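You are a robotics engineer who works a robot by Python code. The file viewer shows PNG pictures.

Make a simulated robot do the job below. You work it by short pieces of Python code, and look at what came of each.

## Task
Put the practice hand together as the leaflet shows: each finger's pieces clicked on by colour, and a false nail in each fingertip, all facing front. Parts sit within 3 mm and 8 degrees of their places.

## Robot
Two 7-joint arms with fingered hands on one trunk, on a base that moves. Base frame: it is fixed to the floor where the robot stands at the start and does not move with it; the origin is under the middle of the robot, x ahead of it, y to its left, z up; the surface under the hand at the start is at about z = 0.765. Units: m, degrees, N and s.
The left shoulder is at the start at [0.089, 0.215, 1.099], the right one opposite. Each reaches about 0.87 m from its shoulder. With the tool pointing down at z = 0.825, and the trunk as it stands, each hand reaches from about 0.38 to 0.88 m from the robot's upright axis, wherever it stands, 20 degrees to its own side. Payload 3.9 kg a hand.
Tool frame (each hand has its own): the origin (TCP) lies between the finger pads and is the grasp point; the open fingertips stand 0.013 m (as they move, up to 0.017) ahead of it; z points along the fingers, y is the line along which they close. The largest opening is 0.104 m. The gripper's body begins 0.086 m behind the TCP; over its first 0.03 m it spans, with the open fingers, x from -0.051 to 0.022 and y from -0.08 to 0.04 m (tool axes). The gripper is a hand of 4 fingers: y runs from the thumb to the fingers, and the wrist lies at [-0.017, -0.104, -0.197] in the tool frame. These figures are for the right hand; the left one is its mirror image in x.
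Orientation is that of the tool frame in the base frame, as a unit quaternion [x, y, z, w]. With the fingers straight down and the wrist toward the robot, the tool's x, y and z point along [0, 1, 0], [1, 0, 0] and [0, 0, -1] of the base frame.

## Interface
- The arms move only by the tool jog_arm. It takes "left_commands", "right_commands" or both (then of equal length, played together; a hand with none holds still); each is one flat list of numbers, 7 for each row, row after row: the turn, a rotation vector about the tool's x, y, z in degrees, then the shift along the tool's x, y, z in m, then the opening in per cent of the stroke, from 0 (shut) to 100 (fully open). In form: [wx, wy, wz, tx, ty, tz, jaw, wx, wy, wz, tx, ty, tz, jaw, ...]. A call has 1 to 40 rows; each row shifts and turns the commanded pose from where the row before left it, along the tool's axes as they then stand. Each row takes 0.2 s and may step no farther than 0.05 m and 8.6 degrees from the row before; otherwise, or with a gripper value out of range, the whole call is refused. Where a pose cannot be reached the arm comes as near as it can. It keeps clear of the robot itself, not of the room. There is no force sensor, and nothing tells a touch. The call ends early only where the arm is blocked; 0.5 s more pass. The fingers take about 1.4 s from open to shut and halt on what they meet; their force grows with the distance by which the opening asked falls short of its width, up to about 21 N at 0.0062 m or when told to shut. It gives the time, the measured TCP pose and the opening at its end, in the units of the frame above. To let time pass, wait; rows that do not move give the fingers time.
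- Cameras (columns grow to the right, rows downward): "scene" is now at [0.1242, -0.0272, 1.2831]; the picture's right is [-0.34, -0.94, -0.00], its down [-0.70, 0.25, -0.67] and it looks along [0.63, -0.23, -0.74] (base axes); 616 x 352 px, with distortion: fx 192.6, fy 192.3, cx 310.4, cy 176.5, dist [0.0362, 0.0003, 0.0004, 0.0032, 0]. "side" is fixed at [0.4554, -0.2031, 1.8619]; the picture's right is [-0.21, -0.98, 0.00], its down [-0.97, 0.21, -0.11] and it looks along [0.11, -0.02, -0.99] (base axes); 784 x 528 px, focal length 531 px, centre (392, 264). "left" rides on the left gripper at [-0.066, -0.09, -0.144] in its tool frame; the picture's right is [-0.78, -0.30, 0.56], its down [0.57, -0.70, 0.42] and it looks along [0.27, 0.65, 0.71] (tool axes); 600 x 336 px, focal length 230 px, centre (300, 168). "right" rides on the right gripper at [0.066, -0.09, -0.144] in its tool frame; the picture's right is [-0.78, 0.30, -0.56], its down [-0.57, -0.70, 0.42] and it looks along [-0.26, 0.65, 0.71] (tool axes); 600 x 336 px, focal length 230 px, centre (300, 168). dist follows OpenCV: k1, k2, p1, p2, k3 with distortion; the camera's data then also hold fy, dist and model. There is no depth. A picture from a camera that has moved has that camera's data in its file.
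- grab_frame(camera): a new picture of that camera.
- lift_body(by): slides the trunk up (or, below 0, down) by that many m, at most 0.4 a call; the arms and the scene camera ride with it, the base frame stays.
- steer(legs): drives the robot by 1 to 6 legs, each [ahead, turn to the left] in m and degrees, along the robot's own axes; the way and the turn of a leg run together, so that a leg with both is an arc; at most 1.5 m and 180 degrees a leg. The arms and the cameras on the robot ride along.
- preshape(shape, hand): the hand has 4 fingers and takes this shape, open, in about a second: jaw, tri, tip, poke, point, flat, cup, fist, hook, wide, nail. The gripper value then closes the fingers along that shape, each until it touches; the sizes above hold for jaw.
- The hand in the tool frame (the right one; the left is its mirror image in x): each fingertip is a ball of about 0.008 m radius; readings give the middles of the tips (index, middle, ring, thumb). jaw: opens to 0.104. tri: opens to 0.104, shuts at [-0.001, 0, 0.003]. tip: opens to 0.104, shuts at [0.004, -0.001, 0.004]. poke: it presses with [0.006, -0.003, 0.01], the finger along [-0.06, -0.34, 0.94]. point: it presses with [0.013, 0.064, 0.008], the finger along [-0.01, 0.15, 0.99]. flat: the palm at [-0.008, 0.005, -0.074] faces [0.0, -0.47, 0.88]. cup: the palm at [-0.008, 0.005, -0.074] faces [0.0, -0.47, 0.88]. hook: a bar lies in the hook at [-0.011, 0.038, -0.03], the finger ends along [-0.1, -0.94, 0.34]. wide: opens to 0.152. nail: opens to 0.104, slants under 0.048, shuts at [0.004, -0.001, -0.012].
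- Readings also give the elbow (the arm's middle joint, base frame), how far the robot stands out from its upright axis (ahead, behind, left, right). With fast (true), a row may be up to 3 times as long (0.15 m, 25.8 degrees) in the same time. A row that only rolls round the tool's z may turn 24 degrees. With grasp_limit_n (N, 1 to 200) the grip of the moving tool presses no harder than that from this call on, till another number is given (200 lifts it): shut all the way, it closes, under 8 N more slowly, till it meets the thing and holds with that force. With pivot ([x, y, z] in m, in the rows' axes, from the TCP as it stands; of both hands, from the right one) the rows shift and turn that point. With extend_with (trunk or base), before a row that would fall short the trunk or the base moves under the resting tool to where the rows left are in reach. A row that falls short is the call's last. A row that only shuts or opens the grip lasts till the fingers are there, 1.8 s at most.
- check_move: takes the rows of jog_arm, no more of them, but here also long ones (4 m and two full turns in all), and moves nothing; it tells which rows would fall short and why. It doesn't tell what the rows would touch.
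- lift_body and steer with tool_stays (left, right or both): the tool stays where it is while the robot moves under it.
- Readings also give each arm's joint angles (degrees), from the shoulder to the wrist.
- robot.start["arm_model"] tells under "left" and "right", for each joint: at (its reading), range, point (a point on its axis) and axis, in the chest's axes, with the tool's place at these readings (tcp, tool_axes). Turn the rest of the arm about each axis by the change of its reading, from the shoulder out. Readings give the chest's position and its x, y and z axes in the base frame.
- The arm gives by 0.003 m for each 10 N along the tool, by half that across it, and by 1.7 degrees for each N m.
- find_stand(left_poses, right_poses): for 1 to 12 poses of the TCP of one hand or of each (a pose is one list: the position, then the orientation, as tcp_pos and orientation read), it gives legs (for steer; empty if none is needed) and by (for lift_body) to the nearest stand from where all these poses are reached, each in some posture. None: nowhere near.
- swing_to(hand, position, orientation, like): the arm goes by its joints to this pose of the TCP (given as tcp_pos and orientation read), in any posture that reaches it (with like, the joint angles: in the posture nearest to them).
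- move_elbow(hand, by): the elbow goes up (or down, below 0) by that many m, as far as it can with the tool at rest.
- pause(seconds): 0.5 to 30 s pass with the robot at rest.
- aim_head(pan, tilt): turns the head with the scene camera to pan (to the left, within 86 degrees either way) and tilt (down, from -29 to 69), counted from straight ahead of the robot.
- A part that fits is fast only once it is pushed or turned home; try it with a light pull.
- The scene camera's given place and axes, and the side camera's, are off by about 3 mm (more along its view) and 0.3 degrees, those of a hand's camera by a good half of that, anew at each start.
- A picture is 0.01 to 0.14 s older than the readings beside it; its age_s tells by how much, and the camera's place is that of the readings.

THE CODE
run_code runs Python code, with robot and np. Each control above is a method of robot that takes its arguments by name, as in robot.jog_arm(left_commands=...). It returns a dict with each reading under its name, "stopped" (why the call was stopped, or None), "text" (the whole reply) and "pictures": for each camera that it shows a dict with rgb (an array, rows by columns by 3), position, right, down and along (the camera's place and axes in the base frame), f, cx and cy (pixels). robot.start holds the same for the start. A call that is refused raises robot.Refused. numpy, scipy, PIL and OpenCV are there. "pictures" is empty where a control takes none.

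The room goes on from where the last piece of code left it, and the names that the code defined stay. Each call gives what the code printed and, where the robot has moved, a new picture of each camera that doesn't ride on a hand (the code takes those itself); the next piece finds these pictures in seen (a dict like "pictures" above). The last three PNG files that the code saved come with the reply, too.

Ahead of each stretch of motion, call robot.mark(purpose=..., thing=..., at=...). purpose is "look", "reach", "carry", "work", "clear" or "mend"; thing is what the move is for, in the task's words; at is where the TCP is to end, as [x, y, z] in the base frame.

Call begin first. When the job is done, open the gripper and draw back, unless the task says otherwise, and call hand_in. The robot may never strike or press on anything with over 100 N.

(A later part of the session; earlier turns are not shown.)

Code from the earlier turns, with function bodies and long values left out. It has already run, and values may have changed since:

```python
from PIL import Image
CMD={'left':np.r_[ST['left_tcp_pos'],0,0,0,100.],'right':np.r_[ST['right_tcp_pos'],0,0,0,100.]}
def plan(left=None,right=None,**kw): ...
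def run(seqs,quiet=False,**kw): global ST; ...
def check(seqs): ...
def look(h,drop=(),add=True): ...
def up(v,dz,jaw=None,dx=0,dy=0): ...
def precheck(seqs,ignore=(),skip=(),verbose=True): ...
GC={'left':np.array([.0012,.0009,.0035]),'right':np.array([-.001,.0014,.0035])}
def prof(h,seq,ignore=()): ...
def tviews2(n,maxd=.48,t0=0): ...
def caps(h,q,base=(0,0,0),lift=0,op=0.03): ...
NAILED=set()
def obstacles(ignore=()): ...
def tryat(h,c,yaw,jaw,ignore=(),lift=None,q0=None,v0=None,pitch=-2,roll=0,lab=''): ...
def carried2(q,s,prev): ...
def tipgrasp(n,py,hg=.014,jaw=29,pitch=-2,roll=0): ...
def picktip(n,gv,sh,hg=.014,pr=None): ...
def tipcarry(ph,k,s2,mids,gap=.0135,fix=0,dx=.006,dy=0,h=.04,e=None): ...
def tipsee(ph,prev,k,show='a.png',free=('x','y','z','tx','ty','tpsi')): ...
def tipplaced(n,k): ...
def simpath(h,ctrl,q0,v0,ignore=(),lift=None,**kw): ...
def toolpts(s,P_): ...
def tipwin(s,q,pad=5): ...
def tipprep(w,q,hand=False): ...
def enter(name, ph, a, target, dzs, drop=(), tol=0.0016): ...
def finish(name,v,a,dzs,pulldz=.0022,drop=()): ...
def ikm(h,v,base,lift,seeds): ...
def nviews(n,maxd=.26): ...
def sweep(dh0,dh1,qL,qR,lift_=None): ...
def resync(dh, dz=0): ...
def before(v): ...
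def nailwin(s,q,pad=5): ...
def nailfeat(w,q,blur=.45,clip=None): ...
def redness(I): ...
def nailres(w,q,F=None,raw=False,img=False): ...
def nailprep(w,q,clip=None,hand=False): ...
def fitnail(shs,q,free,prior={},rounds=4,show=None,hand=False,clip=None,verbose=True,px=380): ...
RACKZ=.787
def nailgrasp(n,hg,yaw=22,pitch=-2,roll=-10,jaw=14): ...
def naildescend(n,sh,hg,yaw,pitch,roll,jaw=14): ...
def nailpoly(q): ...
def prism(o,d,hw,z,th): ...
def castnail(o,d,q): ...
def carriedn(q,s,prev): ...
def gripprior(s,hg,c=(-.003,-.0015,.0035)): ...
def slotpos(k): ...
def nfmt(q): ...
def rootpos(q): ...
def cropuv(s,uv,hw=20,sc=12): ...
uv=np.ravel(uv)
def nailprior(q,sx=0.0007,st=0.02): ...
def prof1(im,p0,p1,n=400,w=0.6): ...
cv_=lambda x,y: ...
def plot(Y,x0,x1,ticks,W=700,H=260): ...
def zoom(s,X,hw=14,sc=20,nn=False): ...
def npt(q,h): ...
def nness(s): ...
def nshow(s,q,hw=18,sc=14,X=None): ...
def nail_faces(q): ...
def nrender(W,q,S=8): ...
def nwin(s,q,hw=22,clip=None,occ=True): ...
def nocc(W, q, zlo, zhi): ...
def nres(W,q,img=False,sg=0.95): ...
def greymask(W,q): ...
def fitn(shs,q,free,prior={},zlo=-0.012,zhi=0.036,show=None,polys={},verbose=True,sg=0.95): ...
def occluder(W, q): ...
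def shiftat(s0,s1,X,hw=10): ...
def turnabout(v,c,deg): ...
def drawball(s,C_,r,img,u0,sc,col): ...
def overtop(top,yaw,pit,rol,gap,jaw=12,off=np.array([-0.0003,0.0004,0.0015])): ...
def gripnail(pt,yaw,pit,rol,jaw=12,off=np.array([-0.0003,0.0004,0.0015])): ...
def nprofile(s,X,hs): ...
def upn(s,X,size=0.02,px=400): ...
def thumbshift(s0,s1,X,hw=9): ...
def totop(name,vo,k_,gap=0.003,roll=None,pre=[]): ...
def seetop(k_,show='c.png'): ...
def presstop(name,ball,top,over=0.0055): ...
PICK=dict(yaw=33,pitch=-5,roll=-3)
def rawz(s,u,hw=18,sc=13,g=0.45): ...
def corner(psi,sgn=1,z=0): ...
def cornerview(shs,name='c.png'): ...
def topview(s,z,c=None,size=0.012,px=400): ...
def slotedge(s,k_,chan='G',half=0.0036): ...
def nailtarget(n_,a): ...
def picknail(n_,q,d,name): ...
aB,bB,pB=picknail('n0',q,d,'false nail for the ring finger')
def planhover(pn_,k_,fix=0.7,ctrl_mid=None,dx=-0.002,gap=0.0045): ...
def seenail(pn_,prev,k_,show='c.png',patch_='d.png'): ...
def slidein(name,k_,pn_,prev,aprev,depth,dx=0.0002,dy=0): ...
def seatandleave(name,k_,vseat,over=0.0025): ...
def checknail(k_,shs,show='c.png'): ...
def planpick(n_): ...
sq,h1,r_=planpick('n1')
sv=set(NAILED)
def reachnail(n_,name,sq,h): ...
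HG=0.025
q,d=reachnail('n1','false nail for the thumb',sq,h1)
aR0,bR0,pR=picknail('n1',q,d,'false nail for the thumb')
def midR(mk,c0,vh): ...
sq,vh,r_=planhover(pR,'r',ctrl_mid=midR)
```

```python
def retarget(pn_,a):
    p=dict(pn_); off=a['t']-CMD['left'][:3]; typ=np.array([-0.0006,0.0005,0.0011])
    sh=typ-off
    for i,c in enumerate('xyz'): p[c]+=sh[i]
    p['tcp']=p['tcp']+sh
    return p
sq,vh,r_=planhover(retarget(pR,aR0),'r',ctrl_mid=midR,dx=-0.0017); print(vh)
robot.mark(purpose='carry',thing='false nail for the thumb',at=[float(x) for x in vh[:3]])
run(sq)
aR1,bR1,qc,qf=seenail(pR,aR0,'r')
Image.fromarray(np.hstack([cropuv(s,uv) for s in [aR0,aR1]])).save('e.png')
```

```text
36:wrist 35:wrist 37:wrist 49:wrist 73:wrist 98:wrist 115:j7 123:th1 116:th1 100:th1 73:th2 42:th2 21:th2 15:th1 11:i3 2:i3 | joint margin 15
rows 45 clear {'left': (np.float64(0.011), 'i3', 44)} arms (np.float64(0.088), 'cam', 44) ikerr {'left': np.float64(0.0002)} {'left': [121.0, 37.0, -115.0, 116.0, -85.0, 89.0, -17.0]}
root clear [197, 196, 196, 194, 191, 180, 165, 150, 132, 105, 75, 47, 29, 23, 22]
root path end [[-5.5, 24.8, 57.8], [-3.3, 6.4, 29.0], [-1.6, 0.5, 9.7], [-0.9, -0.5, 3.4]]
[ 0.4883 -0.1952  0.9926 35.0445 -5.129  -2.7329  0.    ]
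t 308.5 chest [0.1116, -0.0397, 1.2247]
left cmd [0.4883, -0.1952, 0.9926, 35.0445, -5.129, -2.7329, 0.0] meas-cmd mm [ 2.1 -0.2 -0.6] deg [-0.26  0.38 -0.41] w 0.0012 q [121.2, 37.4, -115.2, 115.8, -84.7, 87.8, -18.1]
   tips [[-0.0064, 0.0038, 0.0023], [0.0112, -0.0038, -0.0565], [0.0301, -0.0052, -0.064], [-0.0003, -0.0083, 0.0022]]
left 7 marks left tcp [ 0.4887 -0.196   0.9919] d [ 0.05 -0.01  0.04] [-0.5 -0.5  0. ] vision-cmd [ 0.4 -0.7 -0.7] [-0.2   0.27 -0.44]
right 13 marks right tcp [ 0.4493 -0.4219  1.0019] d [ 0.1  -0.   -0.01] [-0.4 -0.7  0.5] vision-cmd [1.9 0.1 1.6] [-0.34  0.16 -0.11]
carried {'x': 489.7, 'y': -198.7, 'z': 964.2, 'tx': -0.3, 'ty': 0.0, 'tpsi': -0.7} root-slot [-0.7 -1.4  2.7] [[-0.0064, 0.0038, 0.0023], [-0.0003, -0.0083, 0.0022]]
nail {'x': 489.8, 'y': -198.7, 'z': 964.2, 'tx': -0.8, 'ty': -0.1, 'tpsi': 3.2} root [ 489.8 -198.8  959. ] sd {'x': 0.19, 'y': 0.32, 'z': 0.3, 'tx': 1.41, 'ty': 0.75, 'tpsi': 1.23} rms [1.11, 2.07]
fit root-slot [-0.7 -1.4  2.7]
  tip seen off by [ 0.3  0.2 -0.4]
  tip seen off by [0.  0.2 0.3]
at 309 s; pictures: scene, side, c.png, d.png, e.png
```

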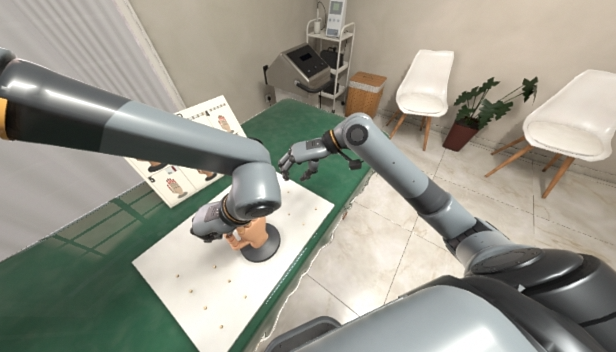

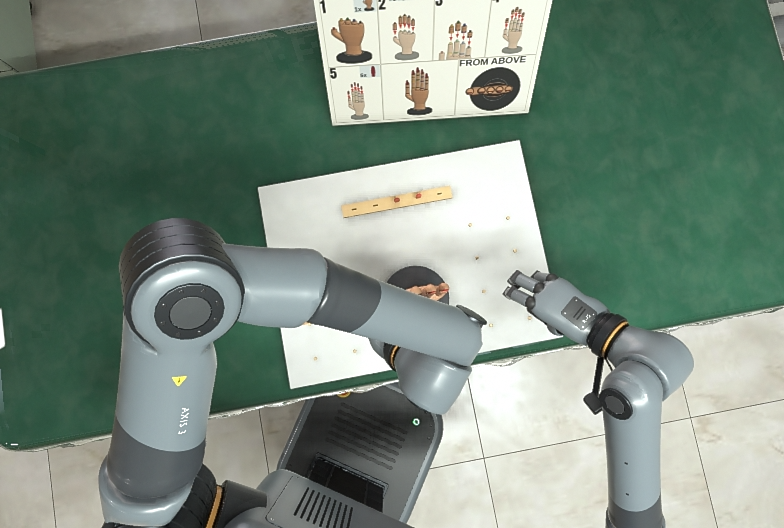

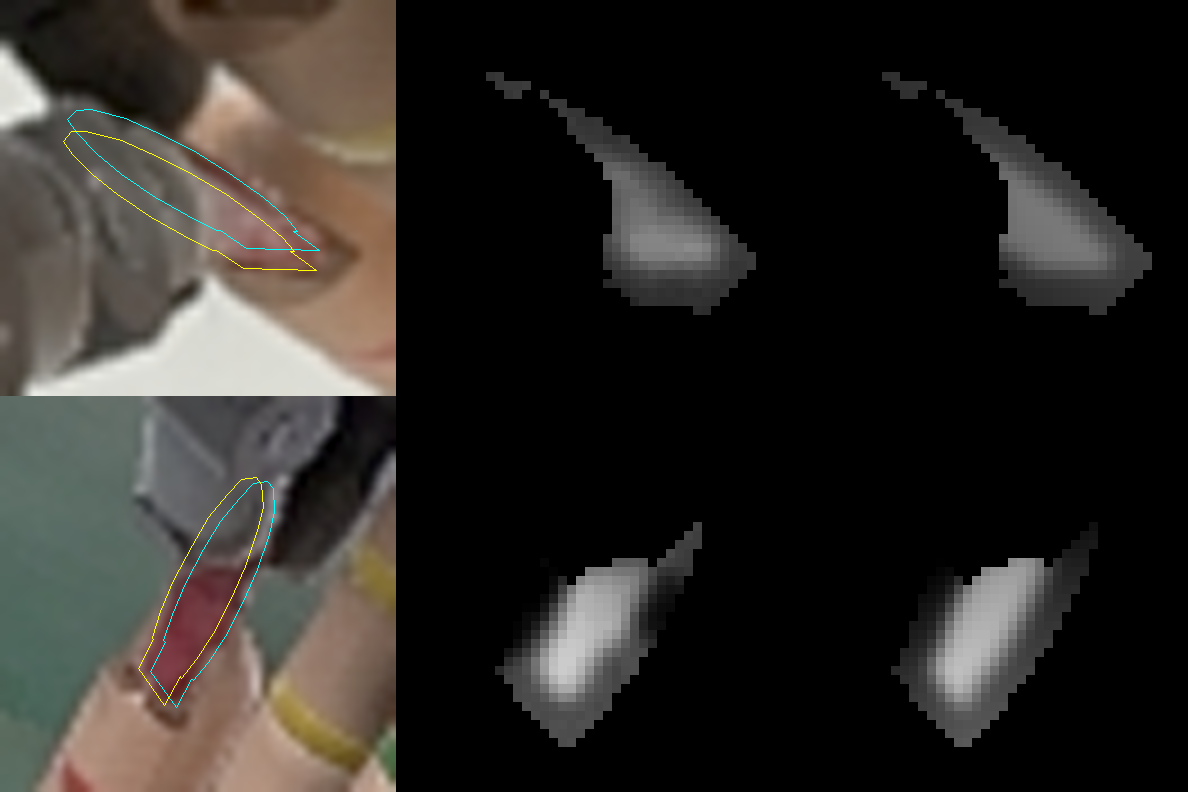

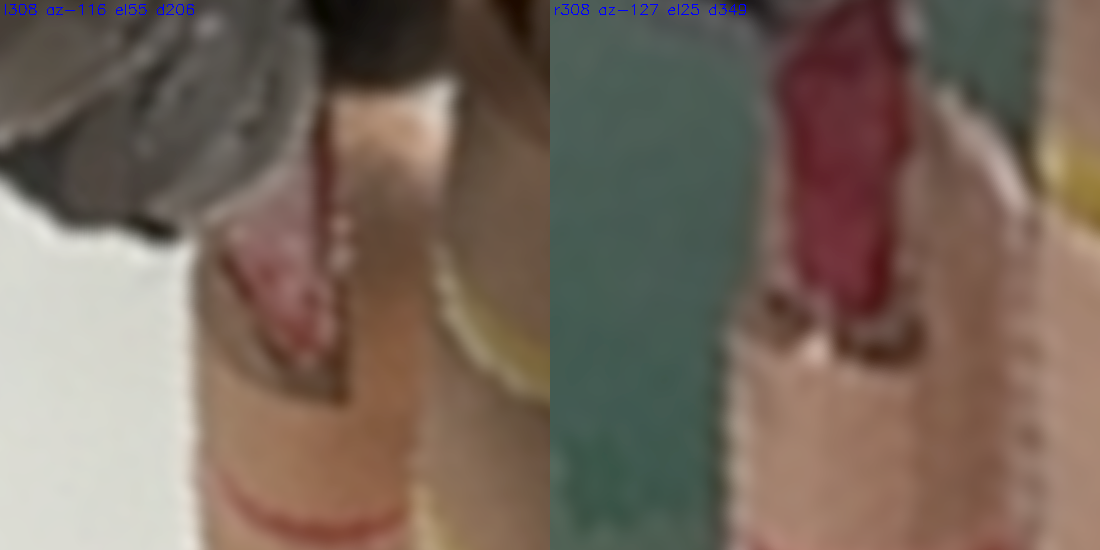

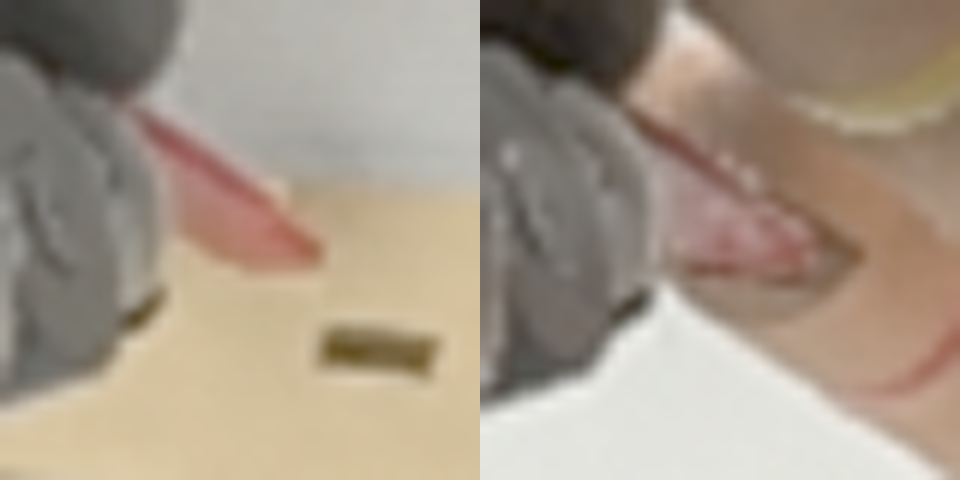

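```python
v=up(CMD['left'],-0.0008,dx=0.0007,dy=0.0018)
robot.mark(purpose='carry',thing='false nail for the thumb',at=[float(x) for x in v[:3]])
run({'left':[v]},quiet=True)
aR2,bR2,qc,qf=seenail(pR,aR0,'r')
```

```text
left 6 marks left tcp [ 0.4892 -0.1927  0.9924] d [-0.01 -0.03  0.02] [-0.7  0.2 -0.4] vision-cmd [0.2 0.8 0.5] [-0.26  0.32 -0.47]
right 13 marks right tcp [ 0.4494 -0.4219  1.002 ] d [ 0.09 -0.02 -0.  ] [-0.3 -0.6  0.5] vision-cmd [2.  0.1 1.7] [-0.34  0.18 -0.11]
carried {'x': 490.2, 'y': -195.4, 'z': 964.7, 'tx': -0.4, 'ty': 0.1, 'tpsi': -0.7} root-slot [-0.2  1.9  3.2] [[-0.0064, 0.0038, 0.0023], [-0.0003, -0.0083, 0.0022]]
nail {'x': 489.9, 'y': -196.3, 'z': 965.7, 'tx': -0.3, 'ty': 1.8, 'tpsi': 0.7} root [ 489.8 -196.3  960.5] sd {'x': 0.23, 'y': 0.35, 'z': 0.36, 'tx': 1.43, 'ty': 0.88, 'tpsi': 1.24} rms [1.14, 1.66]
fit root-slot [-0.7  1.1  4.2]
  tip seen off by [ 0.2  0.5 -0.7]
  tip seen off by [0.  0.1 0.3]
at 309 s; pictures: scene, side, c.png, d.png
```

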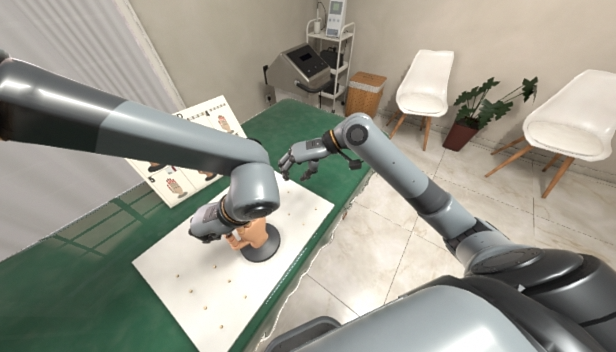

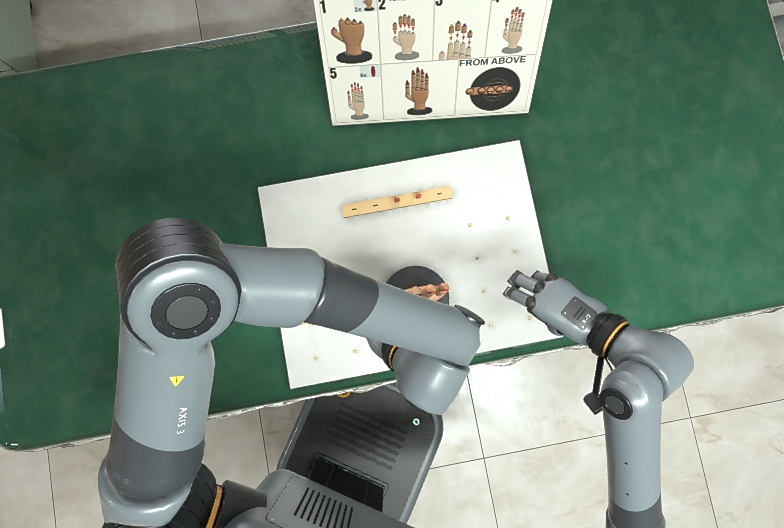

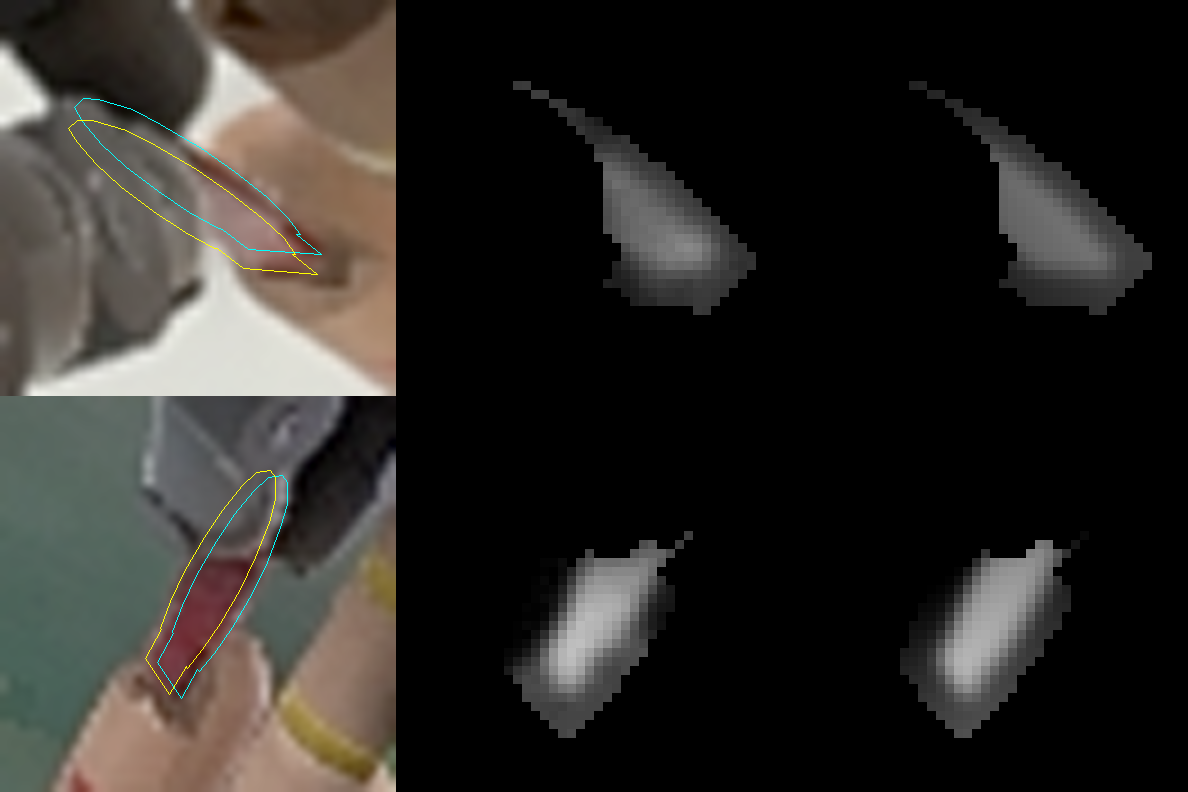

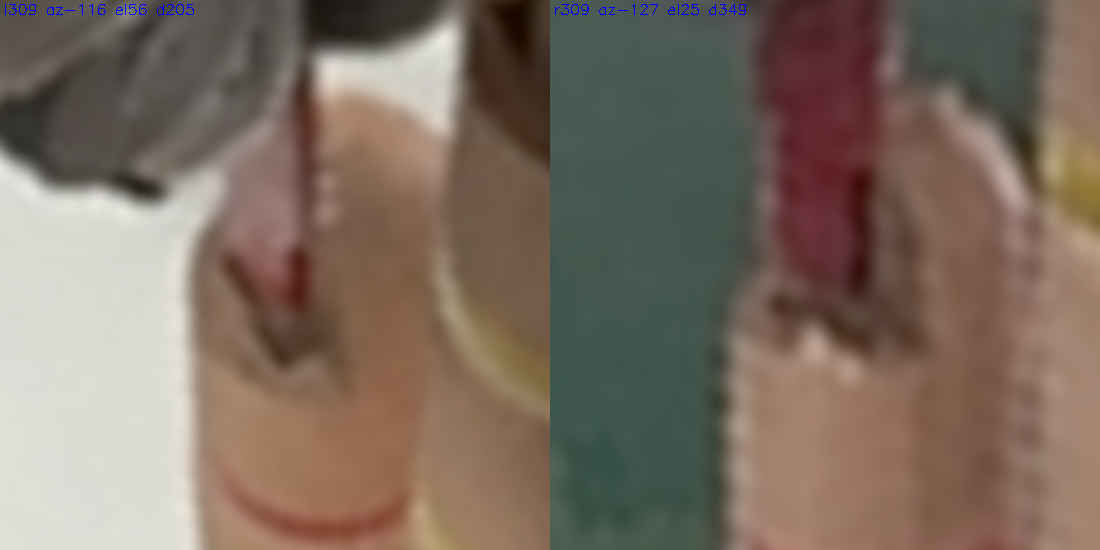

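```python
v=up(CMD['left'],-0.0015,dx=0.0002)
run({'left':[v]},quiet=True)
aR3,bR3,qc,qf=seenail(pR,aR0,'r')
```

```text
left 6 marks left tcp [ 0.4895 -0.1931  0.9912] d [ 0.02  0.03 -0.05] [ 0.7 -0.1  0.8] vision-cmd [0.2 0.4 0.8] [-0.26  0.32 -0.46]
right 13 marks right tcp [ 0.4493 -0.4219  1.002 ] d [ 0.09 -0.02 -0.01] [-0.3 -0.6  0.4] vision-cmd [1.9 0.1 1.7] [-0.35  0.18 -0.11]
carried {'x': 490.5, 'y': -195.8, 'z': 963.5, 'tx': -0.4, 'ty': 0.0, 'tpsi': -0.7} root-slot [-0.   1.5  1.9] [[-0.0064, 0.0038, 0.0023], [-0.0003, -0.0083, 0.0022]]
nail {'x': 490.2, 'y': -196.3, 'z': 964.1, 'tx': -0.5, 'ty': 1.5, 'tpsi': 2.5} root [ 490.1 -196.3  958.9] sd {'x': 0.17, 'y': 0.28, 'z': 0.31, 'tx': 1.5, 'ty': 0.82, 'tpsi': 1.32} rms [1.14, 1.66]
fit root-slot [-0.4  1.1  2.6]
  tip seen off by [ 0.2  0.4 -0.5]
  tip seen off by [0.1 0.2 0.2]
at 310 s; pictures: scene, side, c.png, d.png
```

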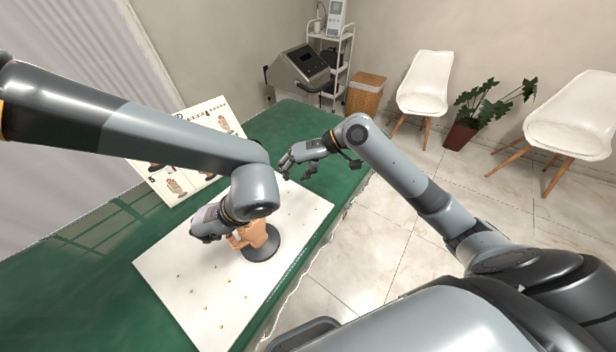

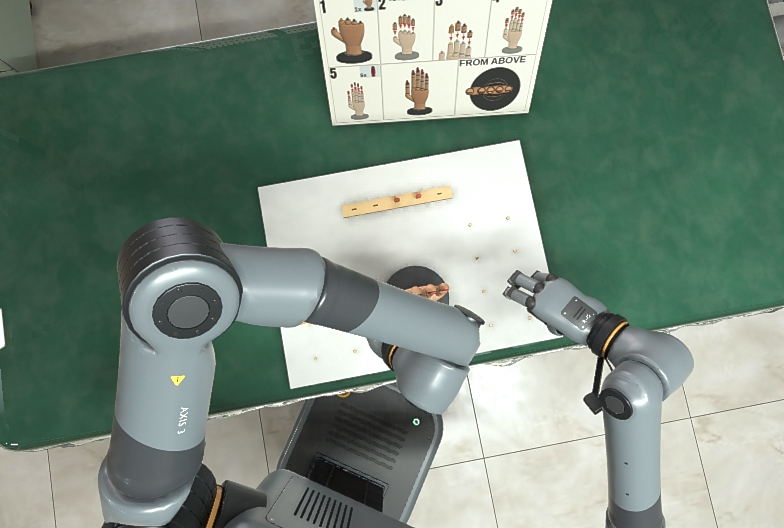

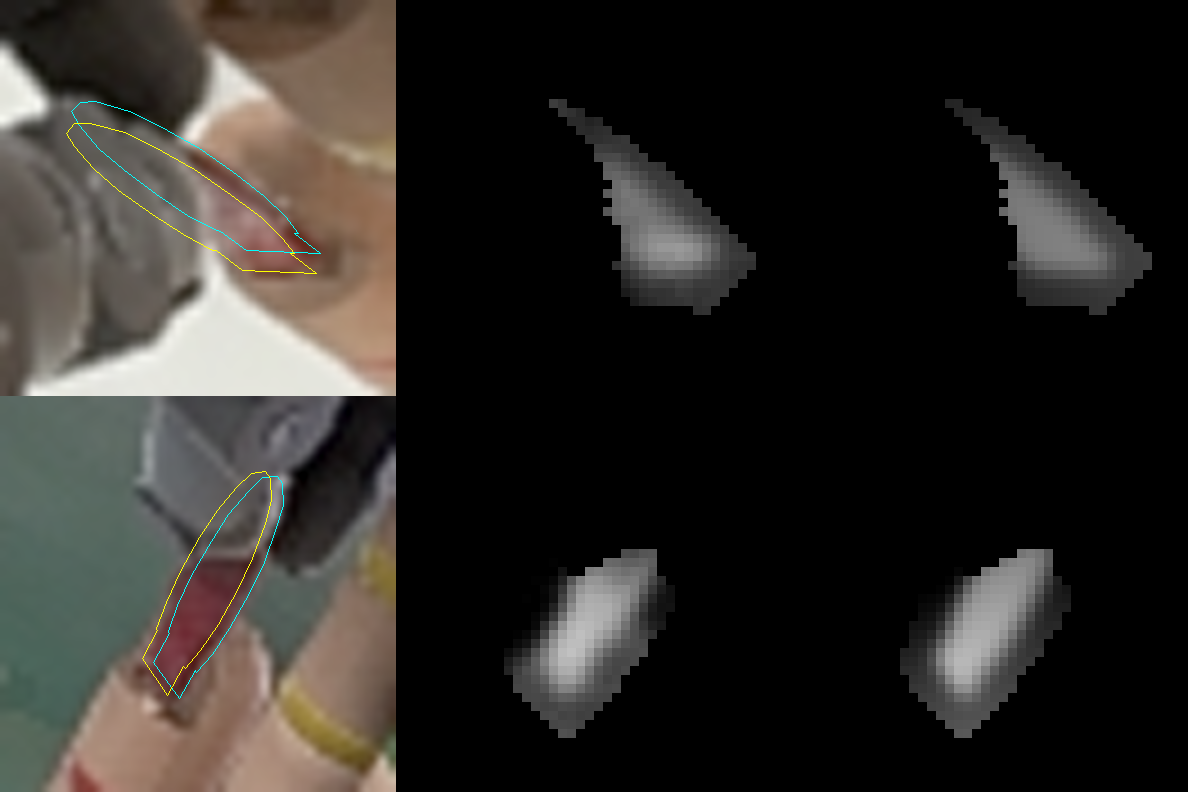

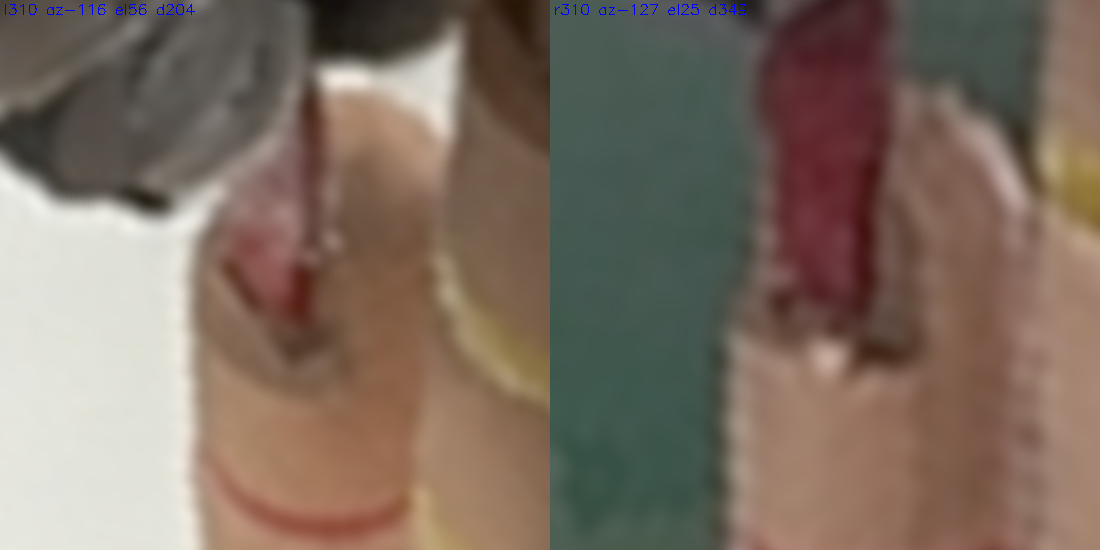

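```python
aR4,bR4=slidein('false nail for the thumb','r',pR,aR0,aR3,0.0052,dx=0.0002,dy=-0.0005)
```

```text
left 6 marks left tcp [ 0.4895 -0.1938  0.9836] d [ 0.07 -0.08  0.07] [-1.1 -0.4  0.8] vision-cmd [0.1 0.1 0.4] [-0.15  0.27 -0.44]
right 12 marks right tcp [ 0.4492 -0.4219  1.0021] d [ 0.09  0.02 -0.04] [-0.5 -0.8  0.2] vision-cmd [1.8 0.1 1.8] [-0.37  0.14 -0.12]
cmd -7.1 hand moved [ 0.  -0.8 -7.6] root-slot [ 0.1  0.8 -5.7] [[-0.0067, 0.0029, 0.0039], [-0.0003, -0.0083, 0.0022]]
at 311 s; pictures: scene, side, d.png
```

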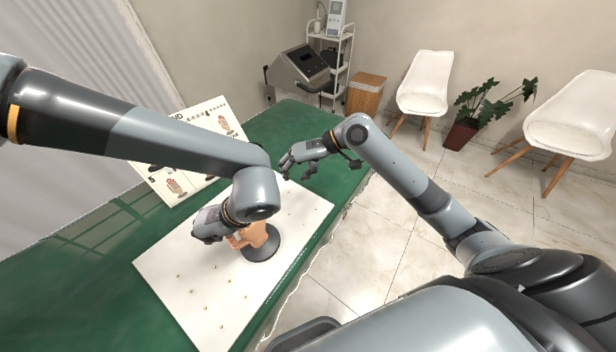

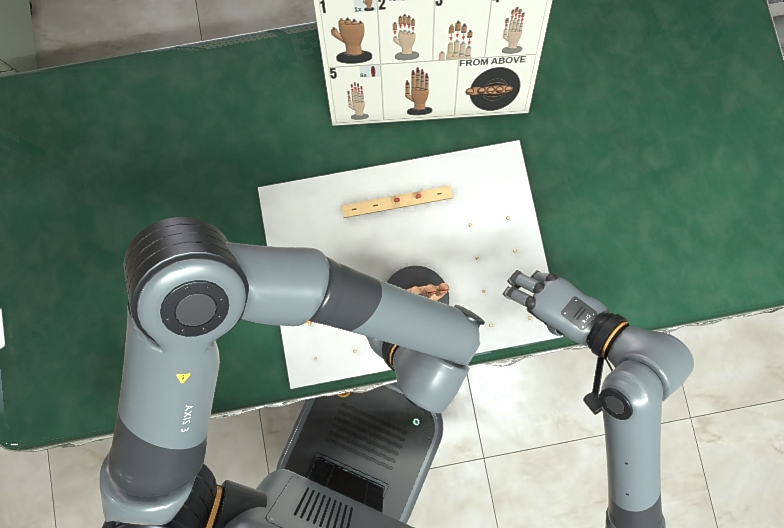

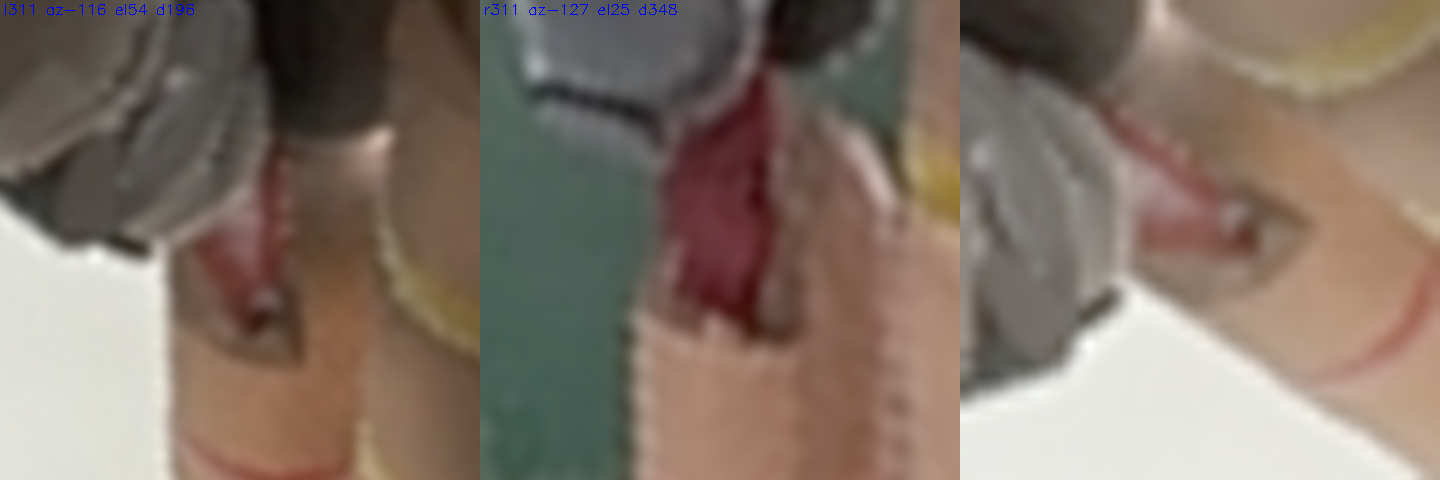

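```python
vseat=up(CMD['left'],-0.0026)
aR5,bR5=seatandleave('false nail for the thumb','r',vseat,over=0.003)
qR_=checknail('r',[aR5,bR5])
```

```text
left 6 marks left tcp [ 0.4891 -0.1941  0.9805] d [-0.02 -0.01 -0.02] [0.2 0.1 0.3] vision-cmd [-0.3 -0.1  3. ] [-0.28  0.25 -0.45]
right 13 marks right tcp [ 0.4491 -0.4218  1.0022] d [ 0.08 -0.01 -0.01] [-0.3 -0.7  0.5] vision-cmd [1.7 0.2 1.9] [-0.37  0.16 -0.12]
pressed: vision-cmd z 3.0
left 9 marks left tcp [ 0.4881 -0.194   1.0026] d [-0.   -0.02  0.03] [-0.4  0.5 -0.8] vision-cmd [-1.3 -0.   2. ] [-0.22  0.28 -0.46]
right 13 marks right tcp [ 0.4492 -0.4217  1.0021] d [ 0.09 -0.01 -0.02] [-0.4 -0.7  0.4] vision-cmd [1.8 0.3 1.8] [-0.36  0.16 -0.11]
nail {'x': 490.2, 'y': -197.8, 'z': 954.0, 'tx': -1.6, 'ty': -0.5, 'tpsi': 1.0} sd {'x': 0.17, 'y': 0.2, 'z': 0.21, 'tx': 0.64, 'ty': 0.45, 'tpsi': 0.99} sg [14.8, 6.2]
r origin - slot [-0.2 -0.4 -2.3]
at 314 s; pictures: scene, side, c.png
```

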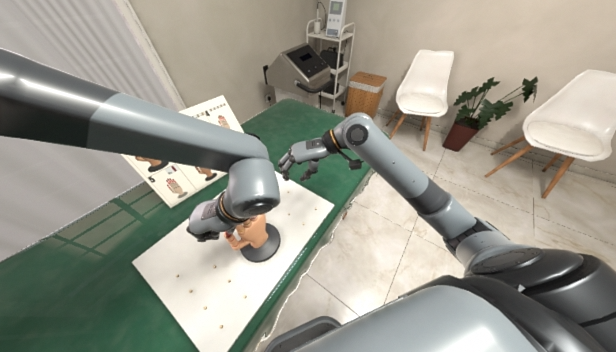

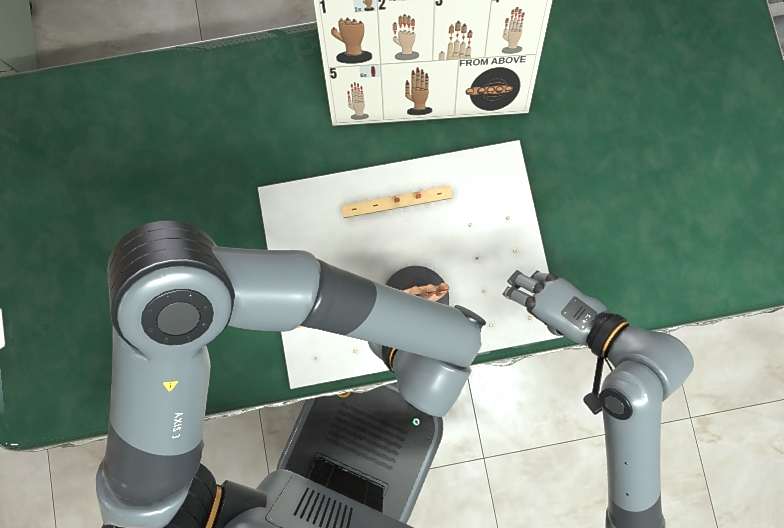

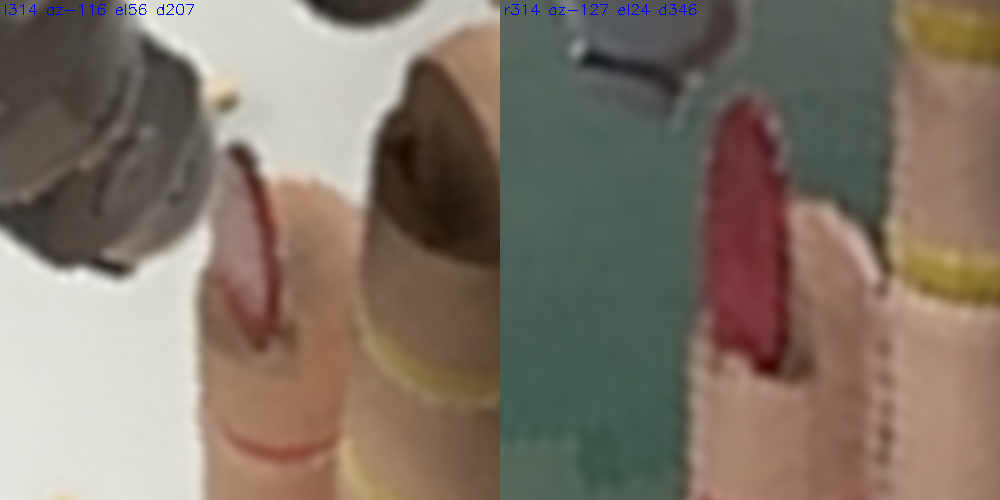

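```python
HG=0.0245
g=nailgrasp('n2',HG,jaw=14,**PICK); h2=up(g,0.03); c=CMD['left'].copy()
ctrl=[up(c,0.03,dy=0.004),np.array([0.50,-0.155,1.10,34,-5,-3,14]),np.array([0.60,-0.18,1.12,33,-5,-3,14]),np.array([0.695,-0.26,1.04,33,-5,-3,14]),up(h2,0.05),h2]
sq=plan(left=ctrl); prof('left',sq['left']); r_=precheck(sq); print(check(sq))
```

```text
9:th2 16:th1 24:th2 51:th2 78:th2 96:th2 106:th1 117:th1 115:i1 93:i1 79:wrist 57:wrist 43:wrist 25:th2 19:th2 | joint margin 20
rows 45 clear {'left': (np.float64(0.0093), 'th2', 0)} arms (np.float64(0.077), 'wrist', 40) ikerr {'left': np.float64(0.0002)} {'left': [96.0, 28.0, -123.0, 69.0, -99.0, 72.0, -45.0]}
['every row is in reach']
None
at 314 s; pictures: scene, side
```

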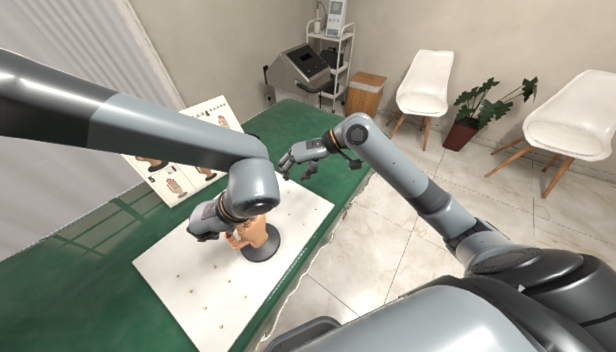

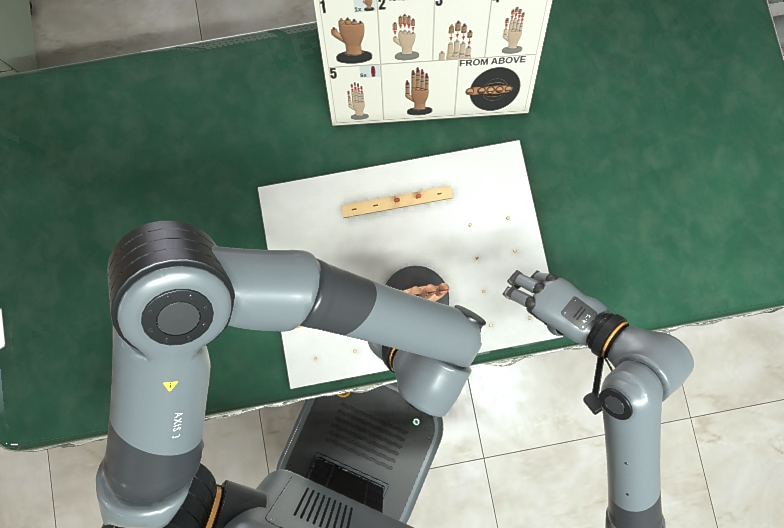

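```python
def reachnail(n_,name,sq,h):
    robot.mark(purpose='reach',thing=name,at=[float(h[0]),float(h[1]),float(h[2]-0.03)])
    run(sq,quiet=True)
    a=look('left',add=False)
    q,g=nailtarget(n_,a); g[2]+=0.0003
    run(plan(left=[up(g,0.016),g],vmax=0.035),quiet=True)
    a=look('left',add=False)
    q=fitnail([a],dict(q),['x','y'],prior={k:(q[k],0.0005) for k in 'xy'},clip=RACKZ,rounds=3,hand=True,show='c.png')
    d=npt(q,HG)-a['t']-a['R']@GC['left']; print('nail - grip centre',np.round(d*1e3,1))
    return q,d
q,d=reachnail('n2','false nail for the index finger',sq,h2)
```

```text
left 3 marks left tcp [ 0.6978 -0.2678  0.8449] d [ 0.04 -0.    0.07] [-0.  -0.1 -0.4] vision-cmd [ 0.7 -0.4 -0.2] [-0.32  0.29 -0.17]
nail {'x': 698.3, 'y': -269.6, 'z': 786.9, 'tx': 0.0, 'ty': -0.4, 'tpsi': -1.3} sd {'x': 0.07, 'y': 0.13} sg [9.1]
left 1 marks left tcp [ 0.6949 -0.2659  0.8155] d [-0.02 -0.01  0.01] [-0.2  0.6 -0.1] vision-cmd [-1.4  0.5 -0.2] [-0.3   0.26 -0.1 ]
nail {'x': 698.3, 'y': -269.8, 'z': 786.9, 'tx': 0.0, 'ty': -0.4, 'tpsi': -1.3} sd {'x': 0.08, 'y': 0.15} sg [10.3]
nail - grip centre [ 2.  -1.1 -0.4]
at 318 s; pictures: scene, side, c.png
```

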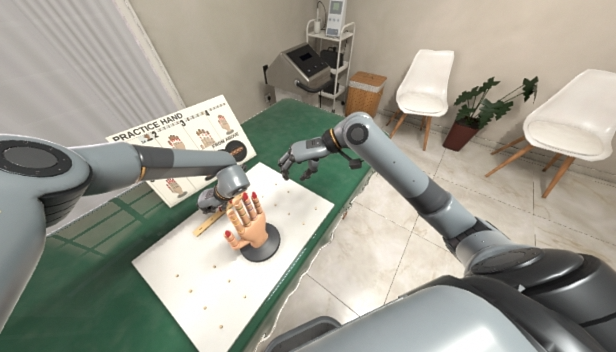

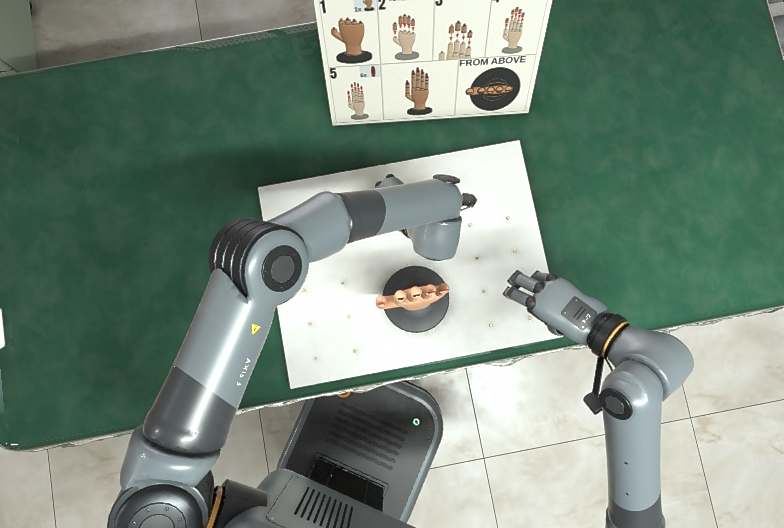

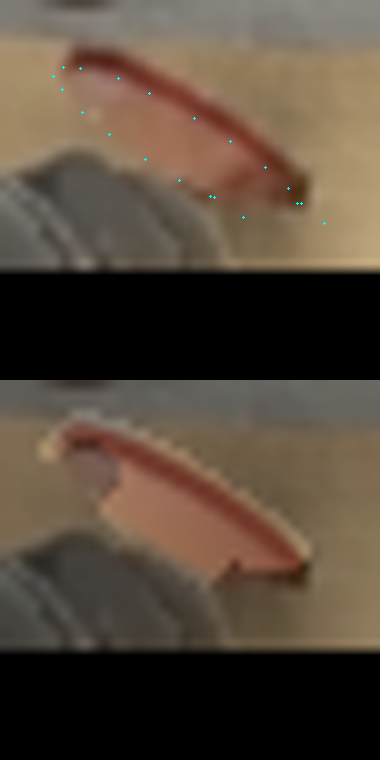

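```python
d=d*0.75; d[2]+=0.0003
aY0,bY0,pY=picknail('n2',q,d,'false nail for the index finger'); pY['Rh']=aY0['R']
Image.fromarray(np.hstack([cropuv(s,uv) for s in [aB,aR0,aY0]])).save('d.png')
def midY(mk,c0,vh): return [up(c0,0.08),mk(0.685,-0.25,1.06,0.3),mk(0.58,-0.215,1.135,0.7),mk(vh[0]-0.004,vh[1]+0.008,1.125,1),up(vh,0.03,dx=-0.003,dy=0.001),vh]
sq,vh,r_=planhover(retarget(pY,aY0),'y',ctrl_mid=midY,dx=-0.0017); print(vh); print(check(sq))
```

```text
left 1 marks left tcp [ 0.696  -0.2673  0.8158] d [-0.    0.01 -0.  ] [ 0.3  0.  -0.1] vision-cmd [-1.8 -0.1  0.5] [-0.4   0.25 -0.14]
closed [[-0.007, 0.0069, 0.0032], [-0.0001, -0.0065, 0.0032]]
left 2 marks left tcp [ 0.6963 -0.2675  0.8395] d [ 0.01 -0.    0.04] [ 0.6 -0.2 -0.8] vision-cmd [-1.5 -0.3  0.2] [-0.33  0.26 -0.16]
right 12 marks right tcp [ 0.4492 -0.4219  1.0019] d [ 0.09 -0.01 -0.  ] [-0.3 -0.7  0.5] vision-cmd [1.8 0.1 1.6] [-0.33  0.18 -0.11]
lifted [[-0.0061, 0.0051, 0.0044], [0.0003, -0.006, 0.0026]]
nail {'x': 698.1, 'y': -269.5, 'z': 811.0, 'tx': -0.0, 'ty': 1.9, 'tpsi': -4.1} sd {'x': 0.11, 'y': 0.17, 'z': 0.29, 'tx': 0.8, 'ty': 0.47, 'tpsi': 0.96} sg [6.8]
carried {'x': 698.6, 'y': -270.0, 'z': 810.6, 'tx': 0.1, 'ty': -0.4, 'tpsi': -4.2} grip point offset [ 1.3  0.8 -0.4]
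36:th2 40:wrist 45:wrist 58:wrist 79:wrist 98:i1 118:i1 119:th1 105:th1 90:th2 73:th2 59:th2 29:th2 14:th2 10:th2 5:i3 | joint margin 16
rows 45 clear {'left': (np.float64(0.0099), 'th2', 44)} arms (np.float64(0.077), 'wrist', 5) ikerr {'left': np.float64(0.0002)} {'left': [128.0, 37.0, -111.0, 110.0, -77.0, 94.0, -24.0]}
root clear [196, 196, 195, 193, 190, 183, 166, 139, 112, 85, 60, 39, 16, 15, 14]
root path end [[-0.8, 6.1, 62.5], [-3.3, 1.2, 29.8], [-1.6, -0.1, 9.7], [-1.0, -0.3, 3.4]]
[ 0.4859 -0.2279  1.0564 36.4341 -6.1244 -3.7234  0.    ]
['every row is in reach']
None
at 321 s; pictures: scene, side, c.png, d.png
```

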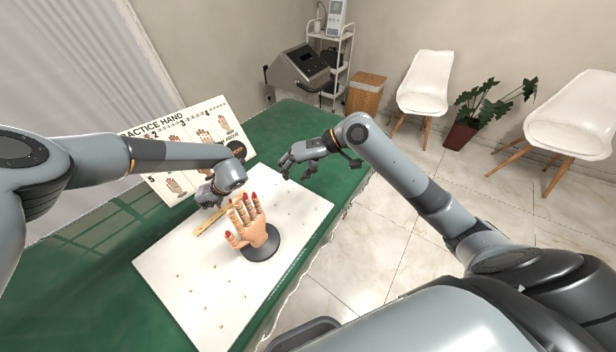

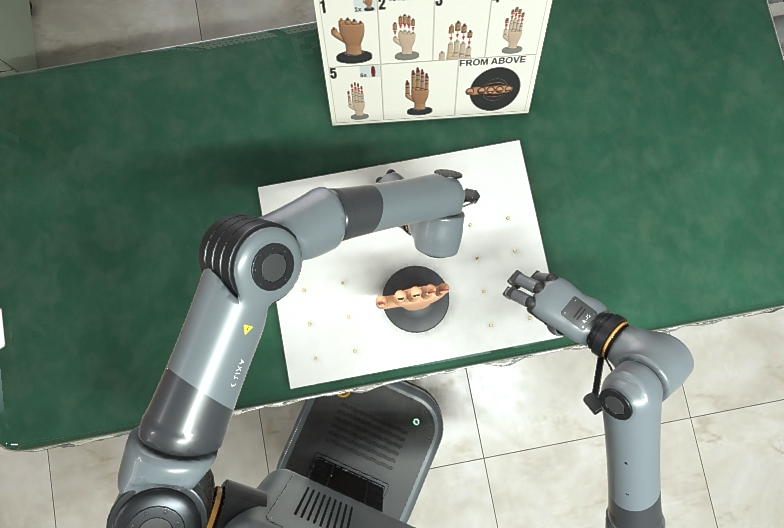

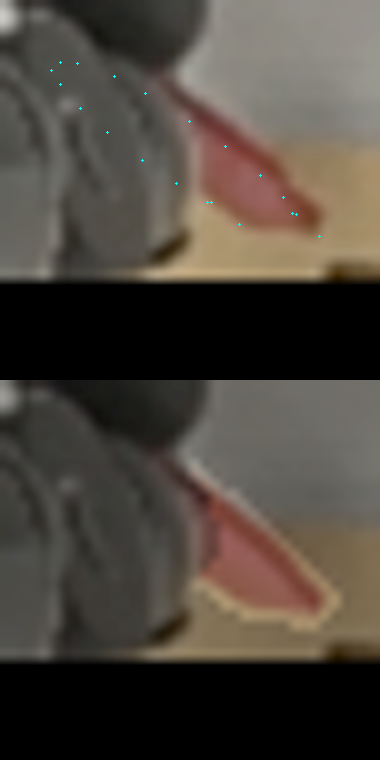

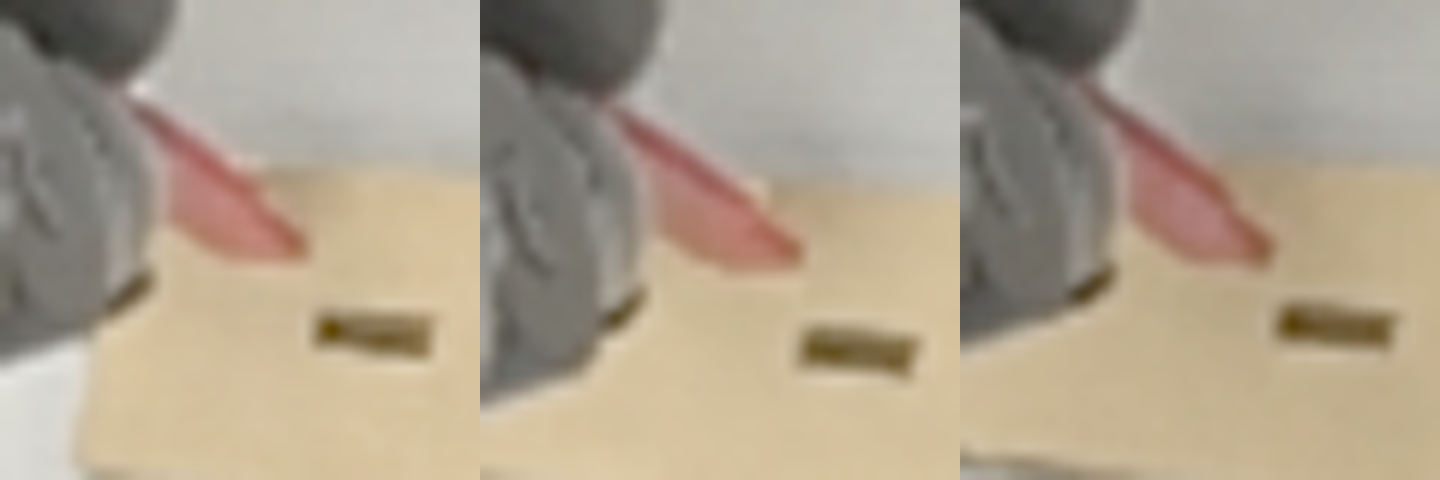

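```python
robot.mark(purpose='carry',thing='false nail for the index finger',at=[float(x) for x in vh[:3]])
run(sq)
aY1,bY1,qc,qf=seenail(pY,aY0,'y')
Image.fromarray(np.hstack([cropuv(s,uv) for s in [aY0,aY1]])).save('e.png')
```

```text
t 324.1 chest [0.1114, -0.0405, 1.2237]
left cmd [0.4859, -0.2279, 1.0564, 36.4341, -6.1244, -3.7234, 0.0] meas-cmd mm [1.7 2.9 3. ] deg [-0.13  0.21 -0.49] w 0.0002 q [127.4, 38.6, -110.9, 111.0, -78.1, 94.1, -23.8]
   tips [[-0.0061, 0.0051, 0.0044], [0.0106, -0.0028, -0.0577], [0.0304, -0.0038, -0.0644], [-0.0005, -0.0063, 0.0027]]
left 8 marks left tcp [ 0.4864 -0.2257  1.0593] d [ 0.04 -0.07 -0.  ] [-0.7 -0.   0.7] vision-cmd [0.5 2.2 2.8] [-0.2   0.11 -0.46]
right 12 marks right tcp [ 0.4492 -0.422   1.0019] d [ 0.09 -0.02  0.01] [-0.4 -0.7  0.5] vision-cmd [ 1.8 -0.   1.6] [-0.35  0.18 -0.11]
carried {'x': 489.0, 'y': -227.5, 'z': 1030.8, 'tx': 0.1, 'ty': 0.4, 'tpsi': -0.9} root-slot [-0.6  1.7  6.2] [[-0.0061, 0.0051, 0.0044], [-0.0005, -0.0063, 0.0027]]
nail {'x': 489.6, 'y': -226.7, 'z': 1030.0, 'tx': 2.2, 'ty': -0.6, 'tpsi': -1.3} root [ 489.6 -226.5 1024.8] sd {'x': 0.2, 'y': 0.31, 'z': 0.29, 'tx': 1.3, 'ty': 0.76, 'tpsi': 1.34} rms [1.36, 1.09]
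fit root-slot [0.1 2.7 5.5]
  tip seen off by [-0.3  0.2 -0.1]
  tip seen off by [-0.   0.2  0.2]
at 324 s; pictures: scene, side, c.png, d.png, e.png
```

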